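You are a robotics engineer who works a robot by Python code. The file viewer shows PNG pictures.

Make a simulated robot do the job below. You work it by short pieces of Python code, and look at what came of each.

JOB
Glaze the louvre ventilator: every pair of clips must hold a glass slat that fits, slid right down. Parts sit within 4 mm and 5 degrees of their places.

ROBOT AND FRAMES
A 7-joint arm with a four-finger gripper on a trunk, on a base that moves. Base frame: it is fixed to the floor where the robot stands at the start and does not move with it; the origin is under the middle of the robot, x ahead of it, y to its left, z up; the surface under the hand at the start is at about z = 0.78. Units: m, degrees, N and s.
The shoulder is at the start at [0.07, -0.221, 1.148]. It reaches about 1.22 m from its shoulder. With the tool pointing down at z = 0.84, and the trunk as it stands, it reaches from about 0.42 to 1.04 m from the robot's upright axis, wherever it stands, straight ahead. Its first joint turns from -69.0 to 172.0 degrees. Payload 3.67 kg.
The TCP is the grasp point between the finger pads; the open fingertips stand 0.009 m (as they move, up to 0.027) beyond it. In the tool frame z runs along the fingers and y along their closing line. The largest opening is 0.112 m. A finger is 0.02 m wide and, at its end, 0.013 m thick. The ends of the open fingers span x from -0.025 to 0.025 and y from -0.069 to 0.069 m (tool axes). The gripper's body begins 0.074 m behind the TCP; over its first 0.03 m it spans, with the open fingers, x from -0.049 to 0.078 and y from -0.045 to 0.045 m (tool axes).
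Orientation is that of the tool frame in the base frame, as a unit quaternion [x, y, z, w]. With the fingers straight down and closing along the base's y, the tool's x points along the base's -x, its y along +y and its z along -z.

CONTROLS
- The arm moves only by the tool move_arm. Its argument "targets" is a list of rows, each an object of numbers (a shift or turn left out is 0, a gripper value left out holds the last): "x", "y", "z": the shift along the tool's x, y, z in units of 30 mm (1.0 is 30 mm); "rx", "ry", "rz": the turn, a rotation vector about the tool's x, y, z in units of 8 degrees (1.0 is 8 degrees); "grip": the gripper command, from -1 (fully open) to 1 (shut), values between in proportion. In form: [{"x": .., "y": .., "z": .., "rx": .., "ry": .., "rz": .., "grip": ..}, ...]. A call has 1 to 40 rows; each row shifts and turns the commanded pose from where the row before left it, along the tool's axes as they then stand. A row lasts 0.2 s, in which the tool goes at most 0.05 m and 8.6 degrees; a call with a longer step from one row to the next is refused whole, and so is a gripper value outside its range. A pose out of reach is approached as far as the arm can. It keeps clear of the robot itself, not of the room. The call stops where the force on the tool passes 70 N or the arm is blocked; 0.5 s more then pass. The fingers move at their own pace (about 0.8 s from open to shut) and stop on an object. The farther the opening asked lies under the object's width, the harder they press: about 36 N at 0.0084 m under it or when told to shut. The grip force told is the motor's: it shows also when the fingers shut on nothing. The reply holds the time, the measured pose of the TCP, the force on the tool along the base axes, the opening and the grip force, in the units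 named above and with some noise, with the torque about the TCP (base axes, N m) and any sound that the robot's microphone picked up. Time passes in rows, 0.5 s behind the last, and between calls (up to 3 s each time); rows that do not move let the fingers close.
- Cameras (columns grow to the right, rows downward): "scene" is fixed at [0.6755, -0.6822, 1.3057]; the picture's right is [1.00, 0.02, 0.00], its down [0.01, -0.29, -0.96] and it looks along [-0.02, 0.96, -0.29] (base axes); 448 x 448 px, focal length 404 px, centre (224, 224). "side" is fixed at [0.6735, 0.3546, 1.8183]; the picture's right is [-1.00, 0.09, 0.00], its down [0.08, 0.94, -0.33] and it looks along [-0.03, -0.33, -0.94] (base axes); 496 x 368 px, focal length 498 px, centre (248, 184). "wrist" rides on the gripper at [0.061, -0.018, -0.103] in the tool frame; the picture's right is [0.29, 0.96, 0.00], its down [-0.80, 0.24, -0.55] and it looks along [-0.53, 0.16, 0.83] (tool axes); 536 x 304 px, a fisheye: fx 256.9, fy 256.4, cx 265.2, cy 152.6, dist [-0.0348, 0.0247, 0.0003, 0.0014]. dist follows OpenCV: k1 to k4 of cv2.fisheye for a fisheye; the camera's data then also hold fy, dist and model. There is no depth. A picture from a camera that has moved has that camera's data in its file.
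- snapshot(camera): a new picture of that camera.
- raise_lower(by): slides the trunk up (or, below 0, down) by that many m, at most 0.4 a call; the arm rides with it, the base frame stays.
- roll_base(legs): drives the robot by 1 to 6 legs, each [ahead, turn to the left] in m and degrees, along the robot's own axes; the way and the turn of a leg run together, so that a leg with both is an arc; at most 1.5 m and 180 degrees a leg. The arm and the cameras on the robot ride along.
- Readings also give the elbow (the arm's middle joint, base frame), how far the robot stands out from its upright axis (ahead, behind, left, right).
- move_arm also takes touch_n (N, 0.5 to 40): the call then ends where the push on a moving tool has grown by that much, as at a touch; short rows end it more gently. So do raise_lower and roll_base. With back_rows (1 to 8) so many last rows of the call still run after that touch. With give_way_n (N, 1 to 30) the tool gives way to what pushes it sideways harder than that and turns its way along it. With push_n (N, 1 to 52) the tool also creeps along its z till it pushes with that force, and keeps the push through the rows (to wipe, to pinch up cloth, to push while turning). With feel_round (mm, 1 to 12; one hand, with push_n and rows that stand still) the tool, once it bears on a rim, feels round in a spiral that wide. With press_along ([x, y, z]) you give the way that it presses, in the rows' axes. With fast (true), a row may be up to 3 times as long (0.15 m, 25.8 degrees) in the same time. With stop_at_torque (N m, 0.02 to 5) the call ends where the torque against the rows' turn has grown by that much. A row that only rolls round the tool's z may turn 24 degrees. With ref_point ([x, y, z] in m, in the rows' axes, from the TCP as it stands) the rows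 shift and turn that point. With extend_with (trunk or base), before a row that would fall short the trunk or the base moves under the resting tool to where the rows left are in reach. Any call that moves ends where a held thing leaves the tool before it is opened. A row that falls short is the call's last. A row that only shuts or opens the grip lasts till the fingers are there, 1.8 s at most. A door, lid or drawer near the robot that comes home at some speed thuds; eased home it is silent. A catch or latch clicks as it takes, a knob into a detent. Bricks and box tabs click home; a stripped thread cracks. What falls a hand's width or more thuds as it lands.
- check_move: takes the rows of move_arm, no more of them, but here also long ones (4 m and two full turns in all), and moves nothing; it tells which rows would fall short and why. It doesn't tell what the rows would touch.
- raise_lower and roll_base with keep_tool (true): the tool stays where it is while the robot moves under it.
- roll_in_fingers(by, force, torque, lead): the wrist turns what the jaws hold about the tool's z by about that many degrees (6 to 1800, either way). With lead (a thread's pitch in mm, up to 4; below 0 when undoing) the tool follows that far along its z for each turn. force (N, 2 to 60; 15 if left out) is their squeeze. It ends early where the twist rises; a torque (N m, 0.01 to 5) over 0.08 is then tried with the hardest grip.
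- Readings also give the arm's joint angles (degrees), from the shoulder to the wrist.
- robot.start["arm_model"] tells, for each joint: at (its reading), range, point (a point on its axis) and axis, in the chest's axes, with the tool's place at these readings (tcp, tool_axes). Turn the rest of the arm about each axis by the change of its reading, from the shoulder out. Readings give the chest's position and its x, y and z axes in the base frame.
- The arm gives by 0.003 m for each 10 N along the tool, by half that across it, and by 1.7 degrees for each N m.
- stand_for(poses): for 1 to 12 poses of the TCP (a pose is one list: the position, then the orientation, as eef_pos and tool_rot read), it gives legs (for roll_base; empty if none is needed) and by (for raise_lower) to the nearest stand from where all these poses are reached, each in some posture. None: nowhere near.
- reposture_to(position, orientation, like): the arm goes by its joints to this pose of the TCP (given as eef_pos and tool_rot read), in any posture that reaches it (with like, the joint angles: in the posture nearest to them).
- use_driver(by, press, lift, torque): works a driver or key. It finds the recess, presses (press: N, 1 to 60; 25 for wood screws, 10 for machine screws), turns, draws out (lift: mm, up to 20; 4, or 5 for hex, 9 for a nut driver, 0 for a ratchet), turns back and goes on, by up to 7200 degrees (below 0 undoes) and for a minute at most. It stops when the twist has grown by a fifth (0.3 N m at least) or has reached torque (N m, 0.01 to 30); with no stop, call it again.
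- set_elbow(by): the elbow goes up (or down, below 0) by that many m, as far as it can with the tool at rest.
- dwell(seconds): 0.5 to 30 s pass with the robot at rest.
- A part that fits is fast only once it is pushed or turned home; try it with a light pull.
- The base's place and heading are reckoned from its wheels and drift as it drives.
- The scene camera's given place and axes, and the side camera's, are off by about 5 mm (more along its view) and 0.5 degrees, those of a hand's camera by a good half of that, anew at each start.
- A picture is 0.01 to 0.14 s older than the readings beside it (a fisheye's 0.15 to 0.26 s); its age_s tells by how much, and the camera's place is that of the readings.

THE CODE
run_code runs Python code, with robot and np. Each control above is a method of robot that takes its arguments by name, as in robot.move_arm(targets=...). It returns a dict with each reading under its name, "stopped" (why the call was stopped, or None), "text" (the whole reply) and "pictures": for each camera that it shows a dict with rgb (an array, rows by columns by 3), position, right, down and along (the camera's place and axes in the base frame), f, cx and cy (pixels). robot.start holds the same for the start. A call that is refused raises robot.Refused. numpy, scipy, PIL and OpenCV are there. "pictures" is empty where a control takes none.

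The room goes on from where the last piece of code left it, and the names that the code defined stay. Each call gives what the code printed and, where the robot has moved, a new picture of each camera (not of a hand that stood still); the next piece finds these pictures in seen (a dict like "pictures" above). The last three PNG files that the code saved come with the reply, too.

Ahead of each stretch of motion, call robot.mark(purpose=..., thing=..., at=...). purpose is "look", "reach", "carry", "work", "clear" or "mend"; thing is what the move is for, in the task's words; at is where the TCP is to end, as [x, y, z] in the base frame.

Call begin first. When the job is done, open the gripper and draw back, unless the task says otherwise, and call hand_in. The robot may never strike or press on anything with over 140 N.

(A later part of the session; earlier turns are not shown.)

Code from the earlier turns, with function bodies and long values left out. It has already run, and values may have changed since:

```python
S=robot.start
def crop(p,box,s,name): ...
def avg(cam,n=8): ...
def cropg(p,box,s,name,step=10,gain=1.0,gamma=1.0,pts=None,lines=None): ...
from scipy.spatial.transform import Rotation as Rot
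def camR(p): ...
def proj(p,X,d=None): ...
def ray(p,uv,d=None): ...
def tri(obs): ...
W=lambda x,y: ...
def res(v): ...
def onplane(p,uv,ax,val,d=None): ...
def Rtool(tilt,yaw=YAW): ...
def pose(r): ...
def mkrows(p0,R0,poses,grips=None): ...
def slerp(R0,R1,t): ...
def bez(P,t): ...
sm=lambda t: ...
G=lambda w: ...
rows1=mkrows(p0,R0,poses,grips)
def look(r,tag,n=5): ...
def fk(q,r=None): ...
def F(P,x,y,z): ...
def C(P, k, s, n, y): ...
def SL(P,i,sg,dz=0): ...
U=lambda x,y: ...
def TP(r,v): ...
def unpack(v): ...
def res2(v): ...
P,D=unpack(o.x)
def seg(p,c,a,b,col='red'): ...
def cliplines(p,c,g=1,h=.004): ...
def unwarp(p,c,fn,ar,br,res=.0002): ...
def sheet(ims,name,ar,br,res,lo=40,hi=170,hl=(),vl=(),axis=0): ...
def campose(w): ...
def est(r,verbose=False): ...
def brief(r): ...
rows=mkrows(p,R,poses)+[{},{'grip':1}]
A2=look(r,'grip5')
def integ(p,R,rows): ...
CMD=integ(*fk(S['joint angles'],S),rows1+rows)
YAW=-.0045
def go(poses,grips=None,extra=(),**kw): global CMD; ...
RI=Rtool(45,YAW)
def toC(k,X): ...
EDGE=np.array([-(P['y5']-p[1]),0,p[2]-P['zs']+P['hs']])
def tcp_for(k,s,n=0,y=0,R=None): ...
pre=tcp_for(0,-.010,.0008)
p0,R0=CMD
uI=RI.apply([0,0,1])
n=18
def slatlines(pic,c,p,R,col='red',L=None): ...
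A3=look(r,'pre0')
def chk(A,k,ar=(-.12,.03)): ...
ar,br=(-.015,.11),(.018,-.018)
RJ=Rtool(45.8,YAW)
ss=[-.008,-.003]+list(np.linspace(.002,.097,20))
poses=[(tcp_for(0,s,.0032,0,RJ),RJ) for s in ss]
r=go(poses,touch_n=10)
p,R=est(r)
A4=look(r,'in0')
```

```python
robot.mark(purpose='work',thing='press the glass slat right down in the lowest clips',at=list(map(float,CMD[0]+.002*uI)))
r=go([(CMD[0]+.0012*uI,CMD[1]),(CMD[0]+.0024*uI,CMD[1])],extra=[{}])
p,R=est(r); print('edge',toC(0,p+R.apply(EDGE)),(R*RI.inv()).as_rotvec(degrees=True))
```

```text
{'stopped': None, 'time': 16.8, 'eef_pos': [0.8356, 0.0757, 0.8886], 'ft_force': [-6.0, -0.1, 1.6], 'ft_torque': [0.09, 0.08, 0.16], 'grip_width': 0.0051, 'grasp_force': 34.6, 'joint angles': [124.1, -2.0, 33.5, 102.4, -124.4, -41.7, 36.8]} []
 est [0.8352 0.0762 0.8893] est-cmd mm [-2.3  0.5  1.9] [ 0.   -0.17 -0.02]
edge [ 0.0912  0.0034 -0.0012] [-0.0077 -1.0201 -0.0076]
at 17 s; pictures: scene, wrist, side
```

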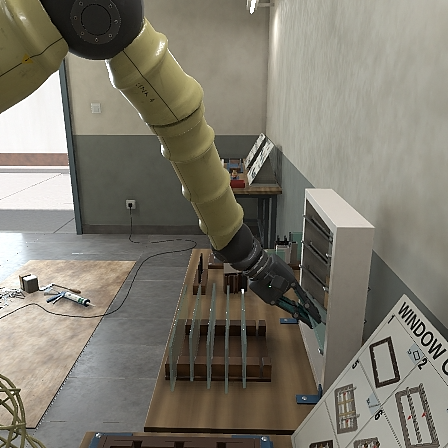

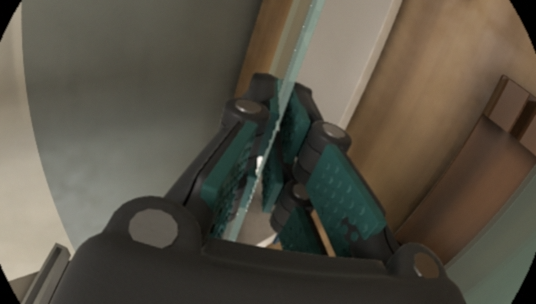

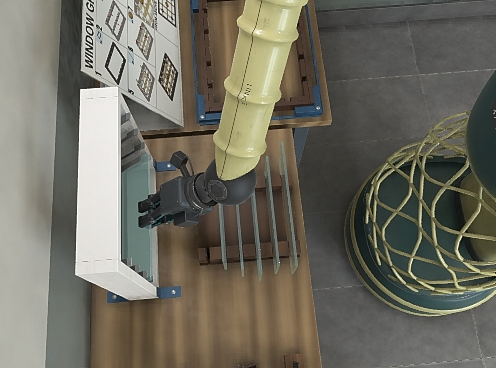

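```python
def resample(pts,n,prof=sm):
    pts=np.array(pts); d=np.r_[0,np.cumsum(np.linalg.norm(np.diff(pts,axis=0),axis=1))]; d/=d[-1]
    f=[prof((i+1)/n) for i in range(n)]
    return [np.array([np.interp(t,d,pts[:,j]) for j in range(3)]) for t in f],f
RG=Rtool(0,-.0035)
def release(w=.018,back=.035):
    p0,R0=CMD; e=p0-back*uI
    robot.mark(purpose='clear',thing='glass slat seated in its clips',at=list(map(float,e)))
    return go([(p0,R0)]+[(p0-back*f*uI,R0) for f in (.15,.5,1)],grips=[G(w),None,None,None])
def reach(i,zg=.8915,n=18,show=False):
    p0,R0=CMD; tg=np.array([P['x%d'%i]+.0003,P['y%d'%i],zg]); h=np.array([tg[0],tg[1],.928])
    zt=max(.985,p0[2]-.02)
    pts=[bez([p0,p0-.06*uI,[h[0],h[1],zt],h],t) for t in np.linspace(0,1,60)]+list(np.linspace(h,tg,10)[1:])
    Q,f=resample(pts,n)
    f0=.05 if p0[2]<.95 else .15
    poses=[(q,slerp(R0,RG,sm((t-f0)/(.8-f0)))) for q,t in zip(Q,f)]
    if show:
        for q,R in poses: print(q,q+R.apply([0,0,.027]),np.degrees((R*RG.inv()).magnitude()).round(1))
    return poses,tg
r=release()
poses,tg=reach(3,show=True)
rows=mkrows(*CMD,poses); print(max(abs(w['rx']) for w in rows)*8)
assert all((q+R.apply([0,0,.027]))[2]>.898 or abs(q[0]-tg[0])<.001 or q[0]>.78 for q,R in poses)
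robot.mark(purpose='reach',thing='second long glass slat',at=list(map(float,tg)))
r=go(poses,extra=[{},{'grip':1}])
A5=look(r,'grip3')
cropg(A5['scene'],(195,240,345,385),7,'c.png',gamma=.7)
chk(A5,0,(-.04,.11))
```

```text
{'stopped': None, 'time': 19.1, 'eef_pos': [0.8142, 0.0789, 0.912], 'ft_force': [-0.7, 0.0, -0.5], 'ft_torque': [-0.03, -0.02, -0.02], 'grip_width': 0.0179, 'grasp_force': 0.1, 'joint angles': [127.1, -1.7, 34.5, 105.8, -122.9, -42.3, 37.1]} []
 est [0.814  0.0785 0.911 ] est-cmd mm [ 1.3  2.7 -1.1] [0.07 0.09 0.05]
[0.8113 0.0758 0.9135] [0.8307 0.0757 0.8947] 45.8
[0.8074 0.0758 0.9171] [0.8268 0.0757 0.8983] 45.8
[0.8009 0.0758 0.9225] [0.8202 0.0757 0.9036] 45.7
[0.792  0.0757 0.9289] [0.8109 0.0756 0.9097] 44.5
[0.7808 0.0755 0.9359] [0.7988 0.0755 0.9157] 41.7
[0.7676 0.0753 0.9428] [0.7839 0.0752 0.9213] 37.1
[0.7526 0.075  0.9492] [0.7665 0.075  0.9261] 30.9
[0.7364 0.0747 0.9546] [0.7472 0.0746 0.9299] 23.7
[0.7193 0.0742 0.9582] [0.7268 0.0742 0.9323] 16.1
[0.7018 0.0738 0.9592] [0.7061 0.0738 0.9325] 9.3
[0.6851 0.0733 0.9556] [0.687  0.0733 0.9287] 4.0
[0.6728 0.073  0.9455] [0.6732 0.073  0.9185] 0.8
[0.6684 0.0728 0.9314] [0.6684 0.0728 0.9044] 0.0
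[0.6682 0.0728 0.9182] [0.6682 0.0728 0.8912] 0.0
[0.6682 0.0728 0.9072] [0.6682 0.0728 0.8802] 0.0
[0.6682 0.0728 0.8988] [0.6682 0.0728 0.8718] 0.0
[0.6682 0.0728 0.8934] [0.6682 0.0728 0.8664] 0.0
[0.6682 0.0728 0.8915] [0.6682 0.0728 0.8645] 0.0
7.518009460748428
{'stopped': None, 'time': 23.4, 'eef_pos': [0.6673, 0.0739, 0.8901], 'ft_force': [1.1, -0.5, -0.1], 'ft_torque': [0.16, -0.03, 0.0], 'grip_width': 0.0051, 'grasp_force': 34.7, 'joint angles': [122.6, 9.2, 46.4, 105.1, -60.7, -50.2, -17.5]} ['mean force: [-0.21, -0.12, 0.05]']
 est [0.667  0.0742 0.8908] est-cmd mm [-1.2  1.3 -0.7] [-0.01 -0.1  -0.02]
at 23 s; pictures: scene, wrist, side, c.png, a.png, b.png
```

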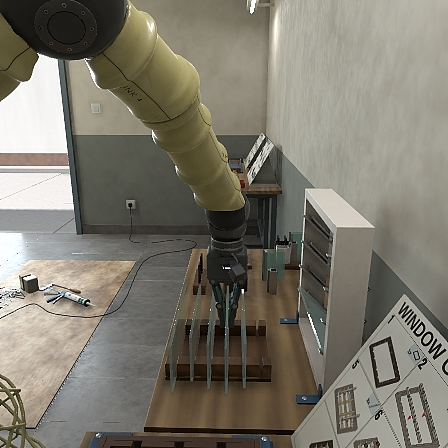

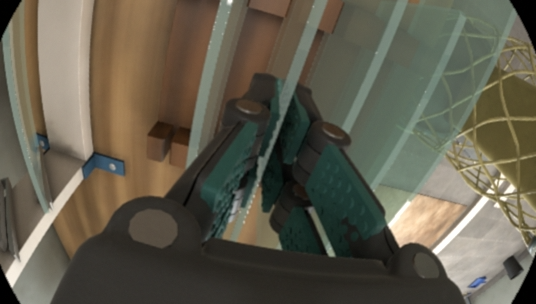

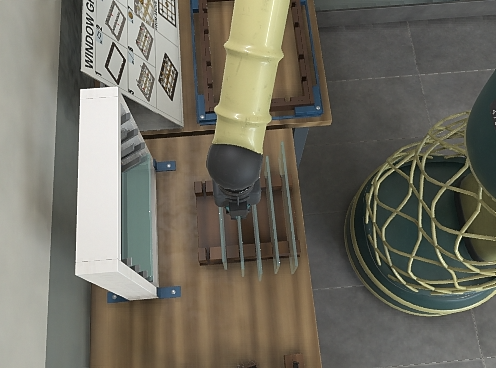

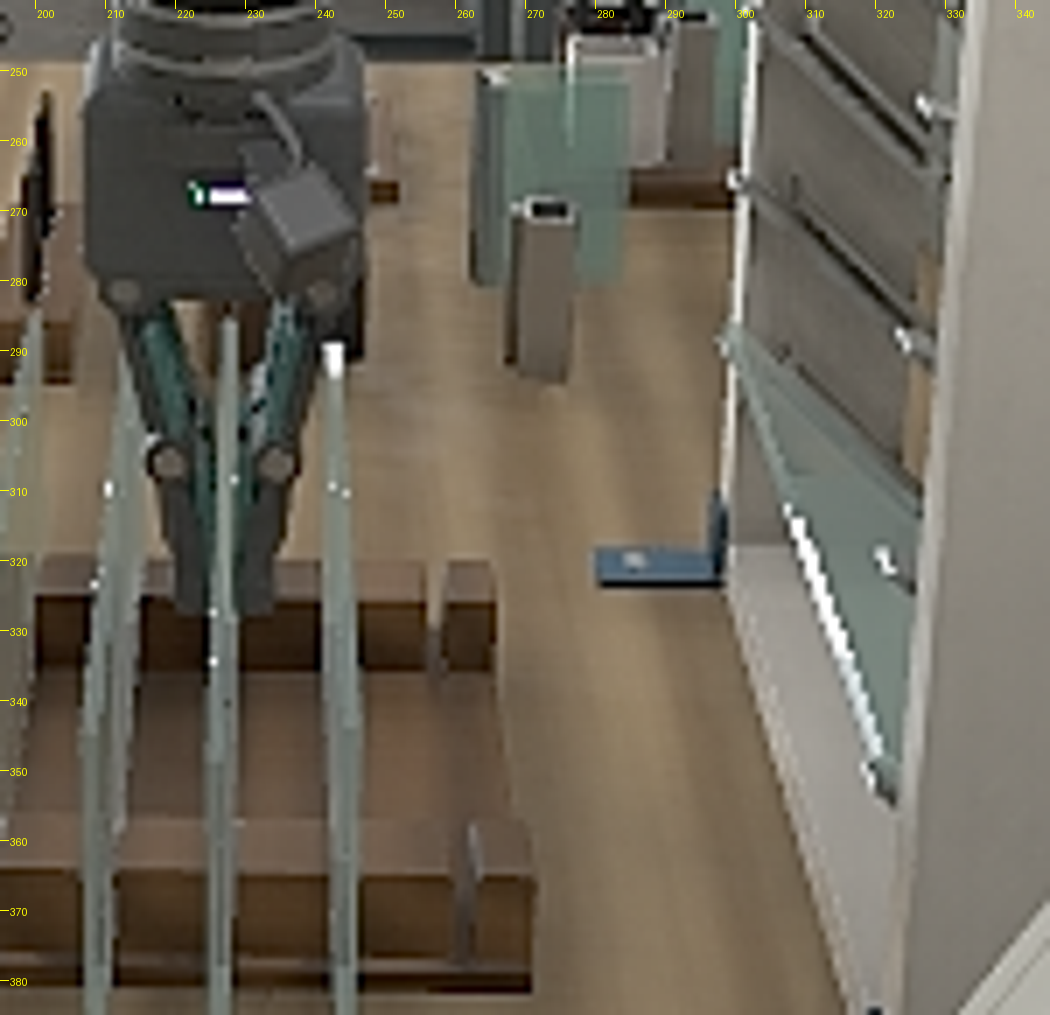

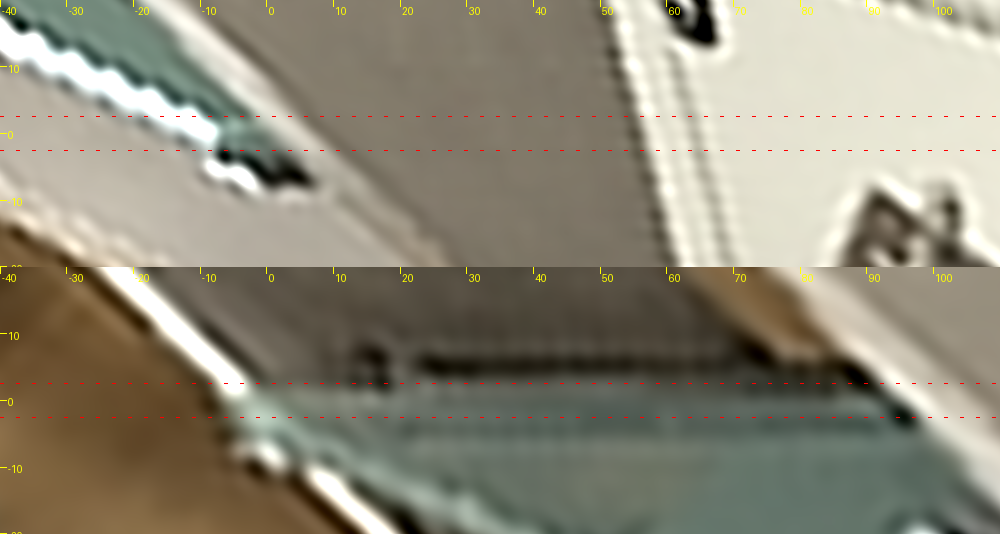

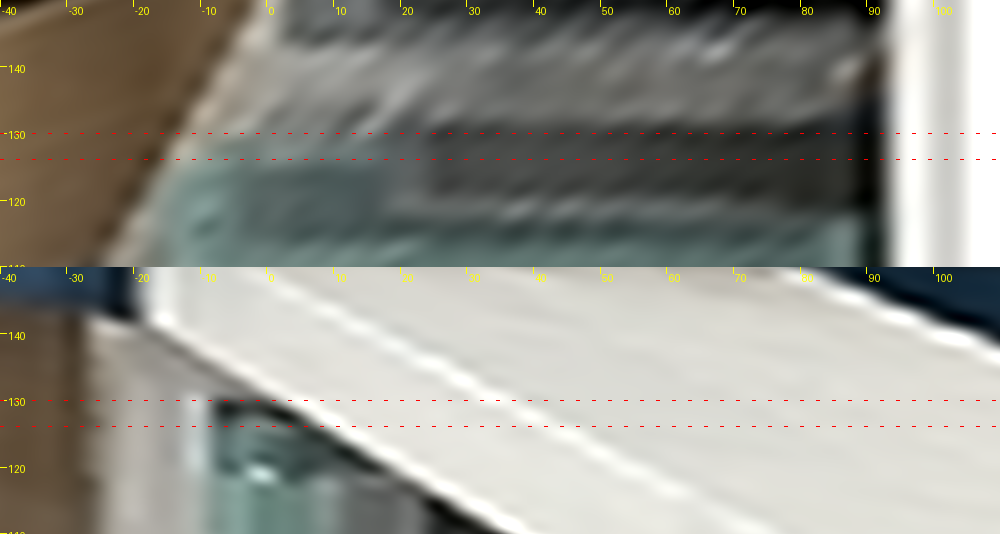

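```python
CMD=(CMD[0]+[0,.0017,0],CMD[1])
def go(poses,grips=None,extra=(),**kw):
    global CMD
    rows=mkrows(*CMD,poses,grips)+list(extra)
    r=robot.move_arm(targets=rows,**kw); CMD=integ(*CMD,rows); brief(r)
    p,R=est(r); print(' est',p,'est-cmd mm',((p-CMD[0])*1e3).round(1),(R*CMD[1].inv()).as_rotvec(degrees=True).round(2))
    if r['stopped']: CMD=(CMD[0]+uI*((p-CMD[0])@uI),CMD[1])
    return r
def setedge(i,r):
    global EDGE
    p,R=est(r); EDGE=np.array([-(P['y%d'%i]-p[1]),0,p[2]-P['zs']+P['hs']]); print('EDGE',EDGE)
def carry(k,n=22,xobs=.699):
    pre=tcp_for(k,-.010,.0032,.0004,RJ); p0,R0=CMD; h=p0+[0,0,.07]
    top=np.array([p0[0],p0[1],max(1.05,pre[2]+.01)])
    pts=list(np.linspace(p0,h,15))[:-1]+[bez([h,top,pre-.06*uI,pre],t) for t in np.linspace(0,1,60)]
    Q,f=resample(pts,n); f0=min(t for q,t in zip(Q,f) if q[2]>.985)
    poses=[(q,slerp(R0,RJ,sm((t-f0)/(1-f0)))) for q,t in zip(Q,f)]
    for q,R in poses:
        e=q+R.apply(EDGE); print(q,e,np.degrees((R*RG.inv()).magnitude()).round(1))
        assert e[2]>.9 or abs(e[0]-p0[0])<.012
        assert e[0]<.82 or abs(toC(k,e)[1])<.012
    return poses
setedge(3,r)
poses=carry(1)
robot.mark(purpose='carry',thing='glass slat for the second clips',at=list(map(float,tcp_for(1,.0915,.003,0,RJ))))
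r=go(poses)
def pre_look(k):
    A=look(r,'pre%d'%k); p,R=est(r); print('edge',toC(k,p+R.apply(EDGE)),(R*RI.inv()).as_rotvec(degrees=True)); chk(A,k); return A
A6=pre_look(1)
```

```text
EDGE [0.0013 0.     0.1021]
[0.6682 0.0745 0.8929] [0.6682 0.0732 0.7908] 0.0
[0.6682 0.0745 0.8969] [0.6682 0.0732 0.7948] 0.0
[0.6682 0.0745 0.9032] [0.6682 0.0732 0.8012] 0.0
[0.6682 0.0745 0.9117] [0.6682 0.0732 0.8096] 0.0
[0.6682 0.0745 0.9219] [0.6682 0.0732 0.8199] 0.0
[0.6682 0.0745 0.9338] [0.6682 0.0732 0.8317] 0.0
[0.6682 0.0745 0.9469] [0.6682 0.0732 0.8448] 0.0
[0.6682 0.0745 0.9611] [0.6682 0.0732 0.859 ] 0.0
[0.6688 0.0746 0.976 ] [0.6688 0.0733 0.874 ] 0.0
[0.6707 0.0748 0.9914] [0.6707 0.0735 0.8893] 0.0
[0.6745 0.0752 1.0067] [0.6777 0.0739 0.9046] 1.8
[0.6808 0.0759 1.021 ] [0.6926 0.0745 0.9196] 6.6
[0.6901 0.0767 1.0333] [0.7137 0.0753 0.934 ] 13.4
[0.7024 0.0778 1.0416] [0.7389 0.0763 0.9462] 20.9
[0.7161 0.0788 1.0448] [0.7645 0.0772 0.9549] 28.3
[0.7291 0.0796 1.0435] [0.7872 0.078  0.9595] 34.6
[0.7403 0.0801 1.0396] [0.8053 0.0785 0.9609] 39.6
[0.7492 0.0804 1.0346] [0.8187 0.0787 0.9598] 42.9
[0.7561 0.0805 1.0297] [0.828  0.0789 0.9572] 44.8
[0.7609 0.0806 1.0256] [0.8338 0.0789 0.9541] 45.6
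[0.7638 0.0806 1.0228] [0.837  0.0789 0.9517] 45.8
[0.7648 0.0806 1.0219] [0.838  0.0789 0.9507] 45.8
{'stopped': None, 'time': 28.3, 'eef_pos': [0.7636, 0.0805, 1.0209], 'ft_force': [0.5, 0.6, -4.0], 'ft_torque': [0.03, 0.15, 0.0], 'grip_width': 0.0051, 'grasp_force': 34.7, 'joint angles': [141.2, -2.3, 35.7, 112.9, -111.6, -38.4, 32.9]} []
 est [0.7634 0.0802 1.0205] est-cmd mm [-1.4 -0.3 -1.4] [0.   0.01 0.31]
edge [-0.01    0.0012  0.0005] [ 0.0023 -0.7914  0.3066]
at 28 s; pictures: scene, wrist, side, a.png, b.png
```

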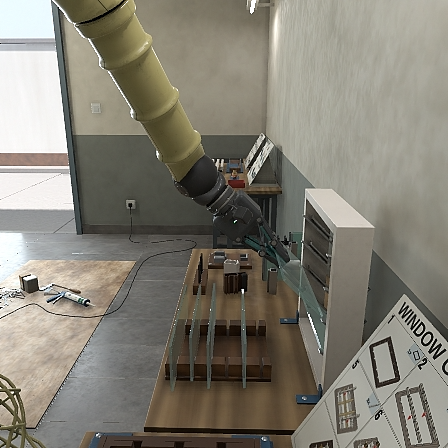

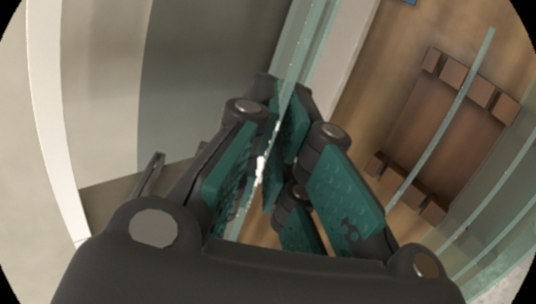

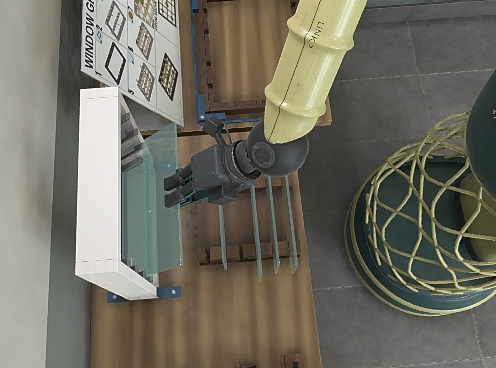

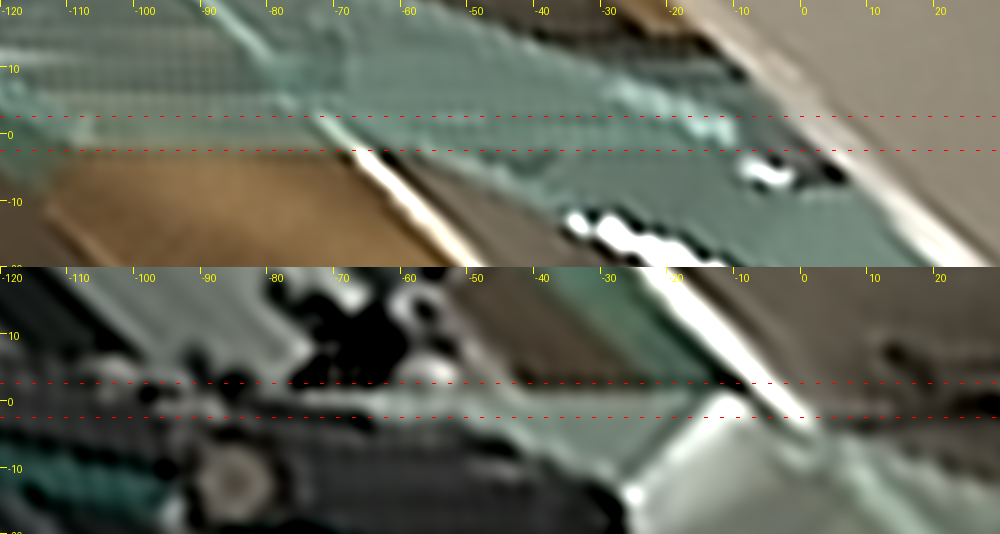

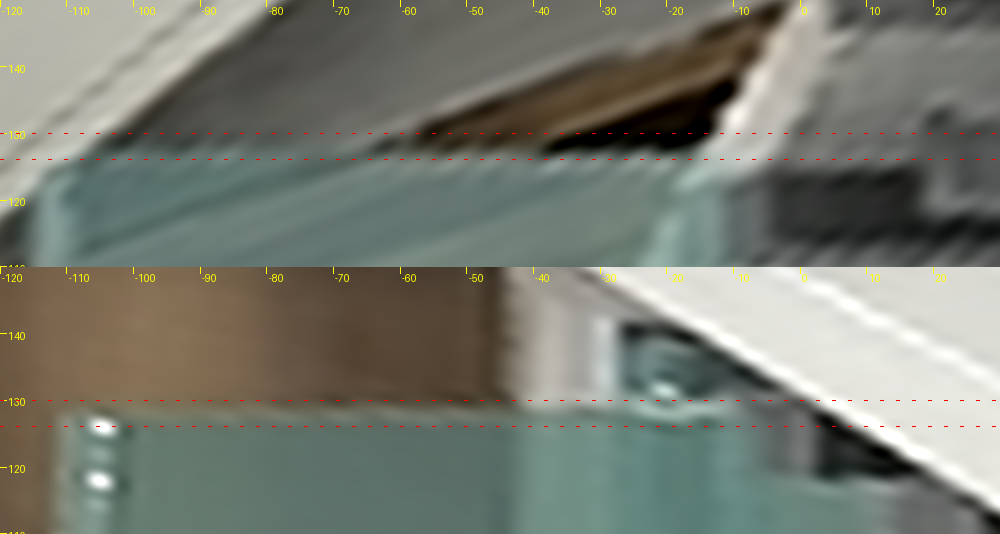

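```python
def insert(k,n=.0037,y=.0002):
    ss=[-.008,-.003]+list(np.linspace(.002,.0975,20))
    robot.mark(purpose='work',thing='slide the glass slat right down its clips',at=list(map(float,tcp_for(k,.0915,n,y,RJ))))
    r=go([(tcp_for(k,s,n,y,RJ),RJ) for s in ss],touch_n=10)
    p,R=est(r); e=toC(k,p+R.apply(EDGE)); print('edge',e,(R*RI.inv()).as_rotvec(degrees=True))
    if r['stopped'] and e[0]>.088:
        r=go([(CMD[0]+.0014*uI,CMD[1]),(CMD[0]+.0028*uI,CMD[1])])
        p,R=est(r); e=toC(k,p+R.apply(EDGE)); print('edge',e,(R*RI.inv()).as_rotvec(degrees=True))
    return r
r=insert(1)
A7=look(r,'in1'); cropg(A7['scene'],(265,225,375,365),7,'c.png',gamma=.7); chk(A7,1,(-.04,.11))
```

```text
{'stopped': "stopped in row 22: the force on the tool changed by as much as was asked; the commanded pose now lies on the row's line, as far along as the tool got", 'time': 33.5, 'eef_pos': [0.8369, 0.0808, 0.9501], 'ft_force': [-3.2, -0.6, -1.3], 'ft_torque': [0.06, 0.11, -0.04], 'grip_width': 0.0051, 'grasp_force': 34.7, 'joint angles': [131.5, -4.3, 31.6, 103.1, -116.6, -36.2, 33.6]} []
 est [0.8366 0.0798 0.9496] est-cmd mm [-4.6 -0.1  3.4] [0.15 0.01 0.16]
edge [0.0918 0.0028 0.0005] [ 0.1488 -0.7853  0.1605]
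{'stopped': None, 'time': 34.0, 'eef_pos': [0.837, 0.0813, 0.9501], 'ft_force': [-10.1, -3.1, 3.3], 'ft_torque': [0.04, 0.2, -0.04], 'grip_width': 0.0051, 'grasp_force': 34.9, 'joint angles': [131.4, -4.4, 31.6, 102.9, -116.4, -36.1, 33.4]} []
 est [0.8368 0.0808 0.9497] est-cmd mm [-2.4  0.9  1.4] [0.13 0.07 0.16]
edge [0.0919 0.0029 0.0014] [ 0.1321 -0.7288  0.1557]
at 34 s; pictures: scene, wrist, side, c.png, a.png, b.png
```

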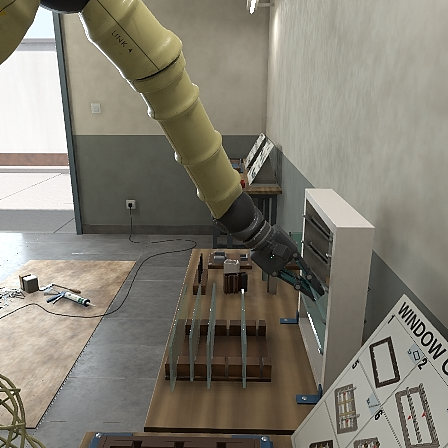

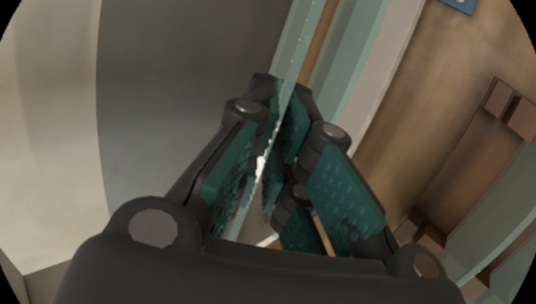

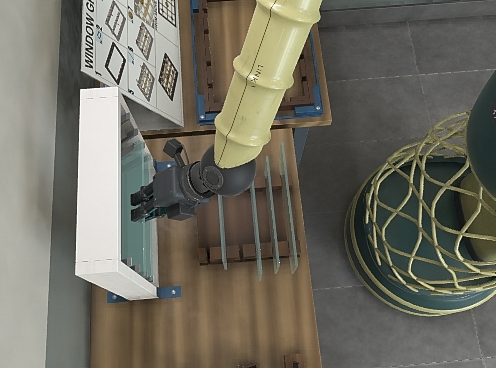

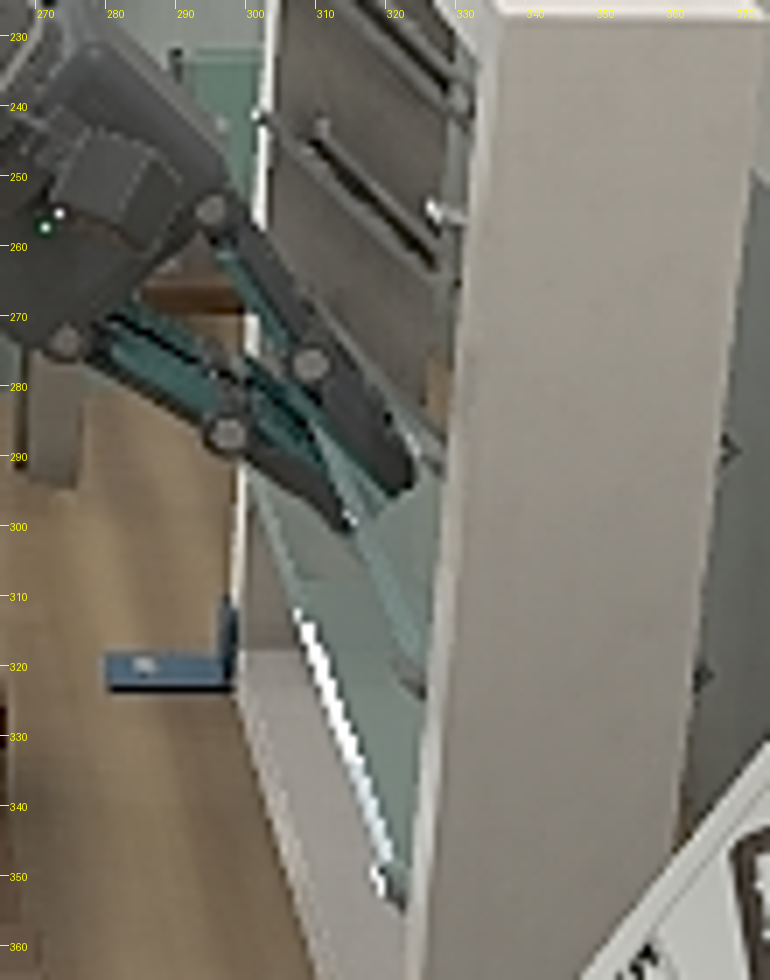

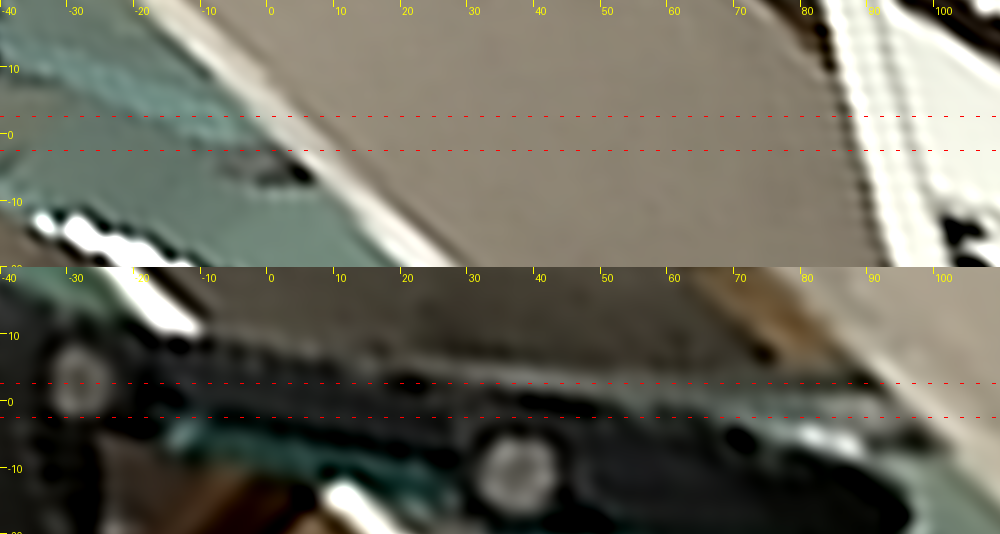

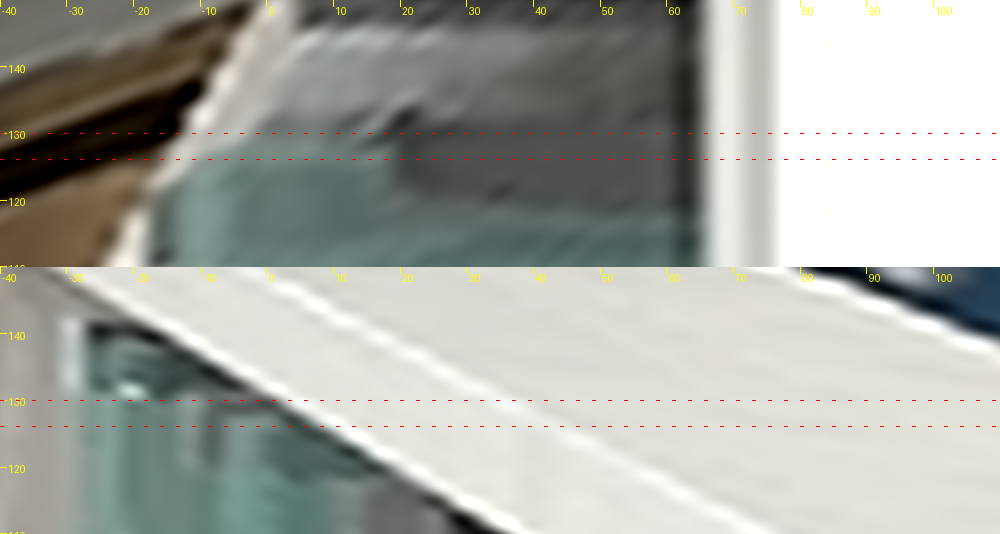

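```python
r=release()
poses,tg=reach(2,n=20,show=True)
rows=mkrows(*CMD,poses); print(max(abs(w['rx']) for w in rows)*8)
assert all((q+R.apply([0,0,.027]))[2]>.898 or abs(q[0]-tg[0])<.001 for q,R in poses)
robot.mark(purpose='reach',thing='third long glass slat',at=list(map(float,tg)))
r=go(poses,extra=[{},{'grip':1}])
A8=look(r,'grip2')
cropg(A8['scene'],(175,240,345,395),6,'c.png',gamma=.7)
```

```text
{'stopped': None, 'time': 36.4, 'eef_pos': [0.8164, 0.0797, 0.971], 'ft_force': [-0.8, 0.4, 0.3], 'ft_torque': [-0.03, -0.01, 0.0], 'grip_width': 0.018, 'grasp_force': 0.1, 'joint angles': [134.4, -3.9, 32.5, 106.1, -115.5, -36.6, 33.8]} []
 est [0.8165 0.0796 0.9705] est-cmd mm [ 2.1 -0.4 -2.4] [ 0.16 -0.01  0.27]
[0.8131 0.0801 0.9742] [0.8325 0.08   0.9554] 45.8
[0.8091 0.0801 0.9775] [0.8285 0.08   0.9587] 45.8
[0.8023 0.0802 0.9819] [0.8216 0.0801 0.9631] 45.8
[0.7924 0.0804 0.9864] [0.8118 0.0803 0.9675] 45.8
[0.7799 0.0806 0.9899] [0.7993 0.0805 0.9711] 45.8
[0.7652 0.0809 0.9922] [0.7841 0.0808 0.9729] 44.5
[0.7488 0.0813 0.9928] [0.7665 0.0813 0.9724] 40.9
[0.7313 0.0818 0.9917] [0.7469 0.0817 0.9697] 35.3
[0.7133 0.0823 0.9888] [0.726  0.0822 0.965 ] 28.1
[0.6953 0.0828 0.9841] [0.7046 0.0827 0.9588] 20.3
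[0.6779 0.0833 0.9775] [0.6838 0.0833 0.9511] 12.7
[0.6618 0.0838 0.9688] [0.6648 0.0837 0.9419] 6.3
[0.6482 0.0842 0.9578] [0.6491 0.0842 0.9309] 2.0
[0.6384 0.0845 0.9447] [0.6385 0.0845 0.9177] 0.1
[0.6344 0.0846 0.9305] [0.6344 0.0846 0.9035] 0.0
[0.6343 0.0846 0.9174] [0.6343 0.0846 0.8904] 0.0
[0.6343 0.0846 0.9067] [0.6343 0.0846 0.8797] 0.0
[0.6343 0.0846 0.8985] [0.6343 0.0846 0.8715] 0.0
[0.6343 0.0846 0.8933] [0.6343 0.0846 0.8663] 0.0
[0.6343 0.0846 0.8915] [0.6343 0.0846 0.8645] 0.0
7.854216737429074
{'stopped': None, 'time': 41.1, 'eef_pos': [0.6355, 0.0848, 0.8896], 'ft_force': [-0.7, 0.8, 0.6], 'ft_torque': [-0.03, 0.01, -0.04], 'grip_width': 0.0054, 'grasp_force': 34.8, 'joint angles': [124.7, 7.0, 45.5, 108.6, -60.2, -47.3, -14.5]} ['mean force: [-0.23, 0.07, 0.08]']
 est [0.6355 0.085  0.8896] est-cmd mm [ 1.2  0.4 -1.9] [-0.1  -0.09  0.21]
at 41 s; pictures: scene, wrist, side, c.png
```

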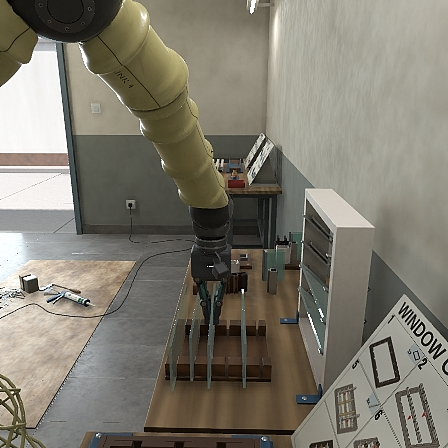

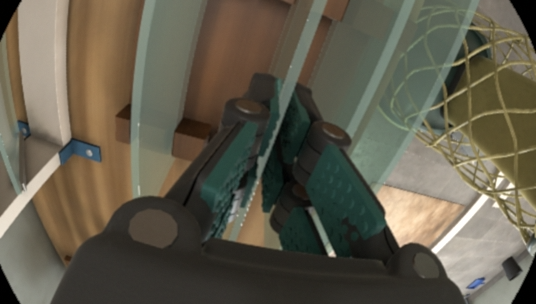

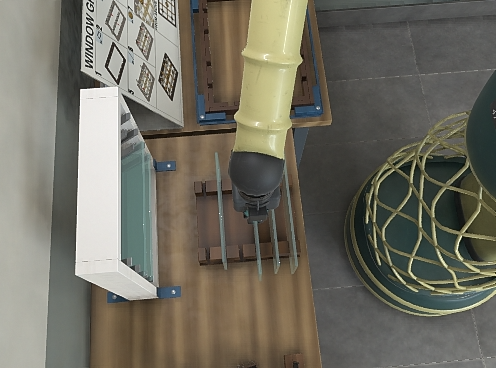

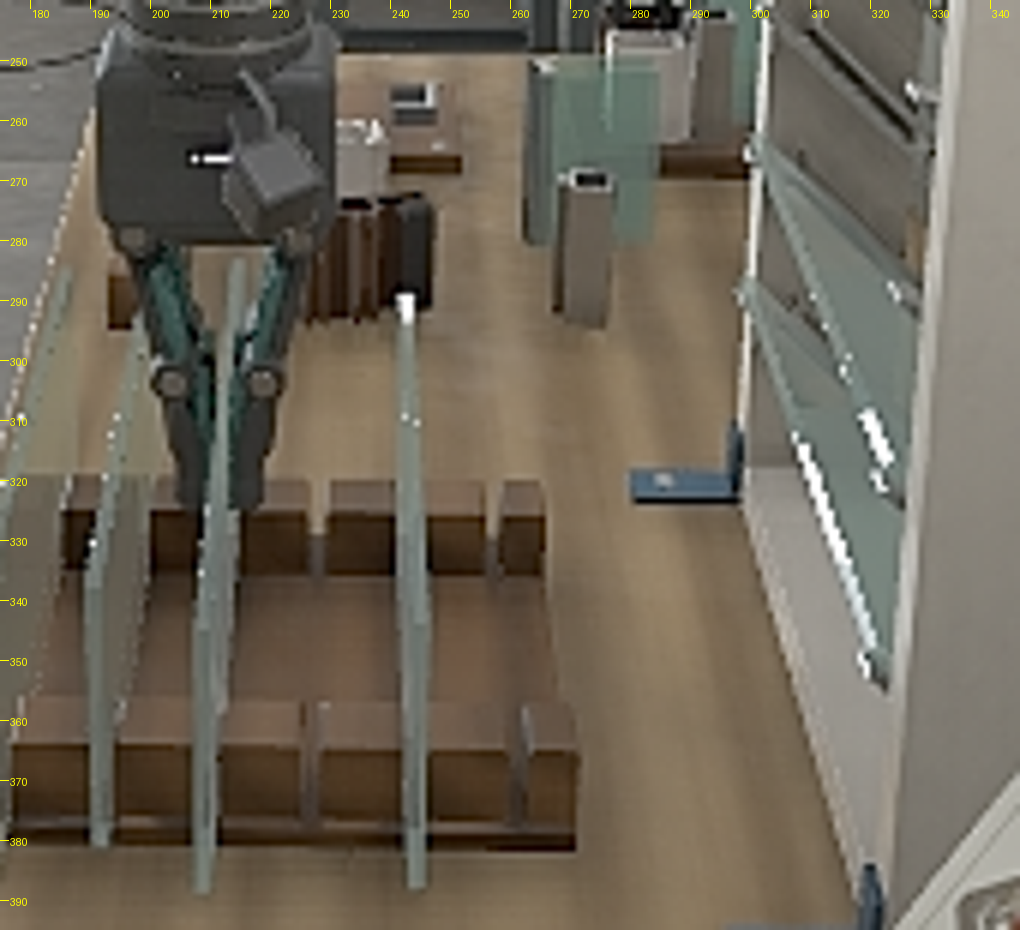

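```python
CMD=(CMD[0]+.0015*uI,CMD[1])
setedge(2,r)
poses=carry(2,n=23)
robot.mark(purpose='carry',thing='glass slat for the third clips',at=list(map(float,tcp_for(2,.0915,.003,0,RJ))))
r=go(poses)
A9=pre_look(2)
```

```text
EDGE [0.0004 0.     0.1009]
[0.6353 0.0846 0.8921] [0.6353 0.0842 0.7912] 0.0
[0.6353 0.0846 0.8968] [0.6353 0.0842 0.796 ] 0.0
[0.6353 0.0846 0.9044] [0.6353 0.0842 0.8035] 0.0
[0.6353 0.0846 0.9145] [0.6353 0.0842 0.8136] 0.0
[0.6353 0.0846 0.9268] [0.6353 0.0842 0.8259] 0.0
[0.6353 0.0846 0.941 ] [0.6353 0.0842 0.8401] 0.0
[0.6353 0.0846 0.9569] [0.6353 0.0842 0.856 ] 0.0
[0.6357 0.0846 0.974 ] [0.6357 0.0842 0.8732] 0.0
[0.6372 0.0845 0.9922] [0.6372 0.0841 0.8913] 0.0
[0.6403 0.0843 1.0109] [0.6424 0.084  0.91  ] 1.2
[0.6453 0.0841 1.0296] [0.6532 0.0837 0.929 ] 4.5
[0.6526 0.0837 1.0477] [0.6691 0.0833 0.9482] 9.5
[0.6623 0.0832 1.0645] [0.6892 0.0827 0.9672] 15.5
[0.6745 0.0826 1.0789] [0.7122 0.0821 0.9853] 21.9
[0.6888 0.082  1.0901] [0.7365 0.0814 1.0012] 28.2
[0.7043 0.0813 1.0974] [0.7605 0.0807 1.0135] 33.8
[0.7198 0.0807 1.1004] [0.7825 0.0801 1.0213] 38.4
[0.734  0.0802 1.0996] [0.8012 0.0796 1.0243] 41.7
[0.7458 0.0799 1.0963] [0.8158 0.0792 1.0236] 43.9
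[0.7548 0.0797 1.0917] [0.8263 0.079  1.0205] 45.1
[0.7609 0.0796 1.0873] [0.8331 0.0789 1.0168] 45.7
[0.7645 0.0796 1.0842] [0.8368 0.0789 1.0138] 45.8
[0.7657 0.0796 1.083 ] [0.838  0.0789 1.0127] 45.8
{'stopped': None, 'time': 46.1, 'eef_pos': [0.7653, 0.0798, 1.0811], 'ft_force': [0.7, -0.4, -2.4], 'ft_torque': [-0.02, 0.11, 0.02], 'grip_width': 0.0054, 'grasp_force': 34.6, 'joint angles': [147.4, -2.4, 35.2, 111.8, -101.0, -34.6, 24.0]} []
 est [0.7654 0.0793 1.0816] est-cmd mm [-0.3 -0.3 -1.4] [0.07 0.29 0.09]
edge [-0.0092  0.0014  0.0003] [ 0.0685 -0.506   0.0853]
at 46 s; pictures: scene, wrist, side, a.png, b.png
```

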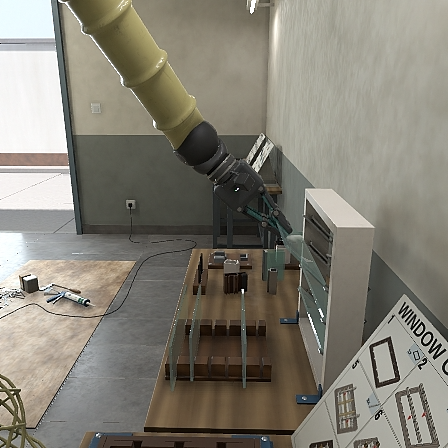

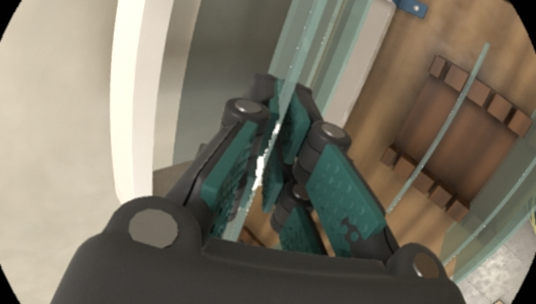

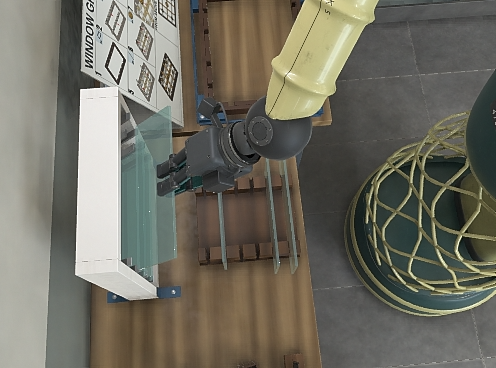

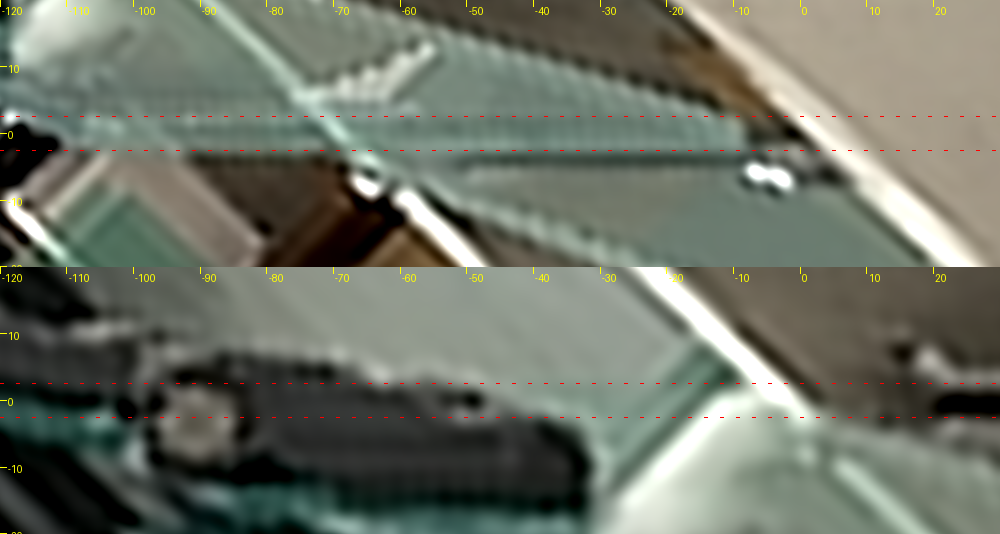

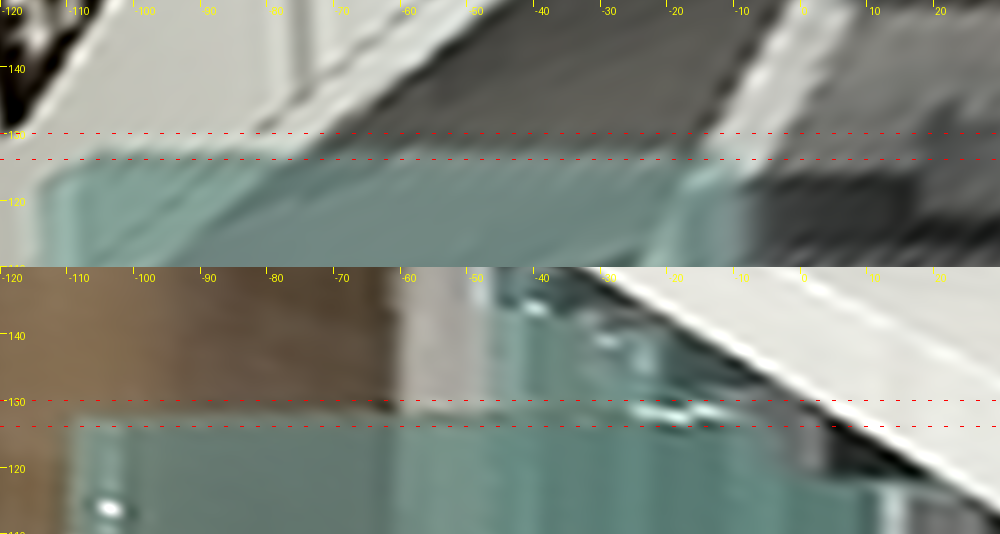

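```python
r=insert(2,n=.0037,y=0.0)
A10=look(r,'in2'); cropg(A10['scene'],(255,185,375,335),7,'c.png',gamma=.7)
ar,br=(-.12,.04),(.06,-.05)
sheet([unwarp(A10['scene'],'scene',lambda s,n:C(P,2,s,n,-.024),ar,br,.00016)],'a.png',ar,br,.00016,lo=0,hi=170,hl=(.0245,0),vl=(-.0245,))
ar,br=(-.02,.07),(1.13,1.04)
sheet([unwarp(A3['wrist'],'wrist',lambda x,z:F(P,x,P['hi'],z),ar,br,.00015)],'b.png',ar,br,.00015,lo=40,hi=255,hl=(1.1,),vl=(0,))
```

```text
{'stopped': "stopped in row 22: the force on the tool changed by as much as was asked; the commanded pose now lies on the row's line, as far along as the tool got", 'time': 51.2, 'eef_pos': [0.837, 0.0795, 1.0102], 'ft_force': [-4.7, 0.2, -0.3], 'ft_torque': [-0.29, 0.13, -0.34], 'grip_width': 0.0054, 'grasp_force': 34.9, 'joint angles': [137.5, -4.7, 31.2, 103.2, -107.7, -32.9, 26.8]} []
 est [0.8379 0.0792 1.011 ] est-cmd mm [-4.1  0.5  3.6] [ 0.04 -0.    0.01]
edge [0.092  0.0034 0.0005] [ 0.035  -0.8046  0.0101]
{'stopped': None, 'time': 51.8, 'eef_pos': [0.8368, 0.0798, 1.01], 'ft_force': [-7.2, 0.7, 3.7], 'ft_torque': [0.04, 0.01, 0.03], 'grip_width': 0.0054, 'grasp_force': 34.9, 'joint angles': [137.5, -4.8, 31.2, 103.2, -108.1, -33.0, 27.2]} []
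 est [0.8371 0.0794 1.0104] est-cmd mm [-3.   0.7  1.1] [-0.   -0.16  0.01]
edge [0.0919 0.0026 0.0006] [-0.0068 -0.9598  0.0111]
at 52 s; pictures: scene, wrist, side, c.png, a.png, b.png
```

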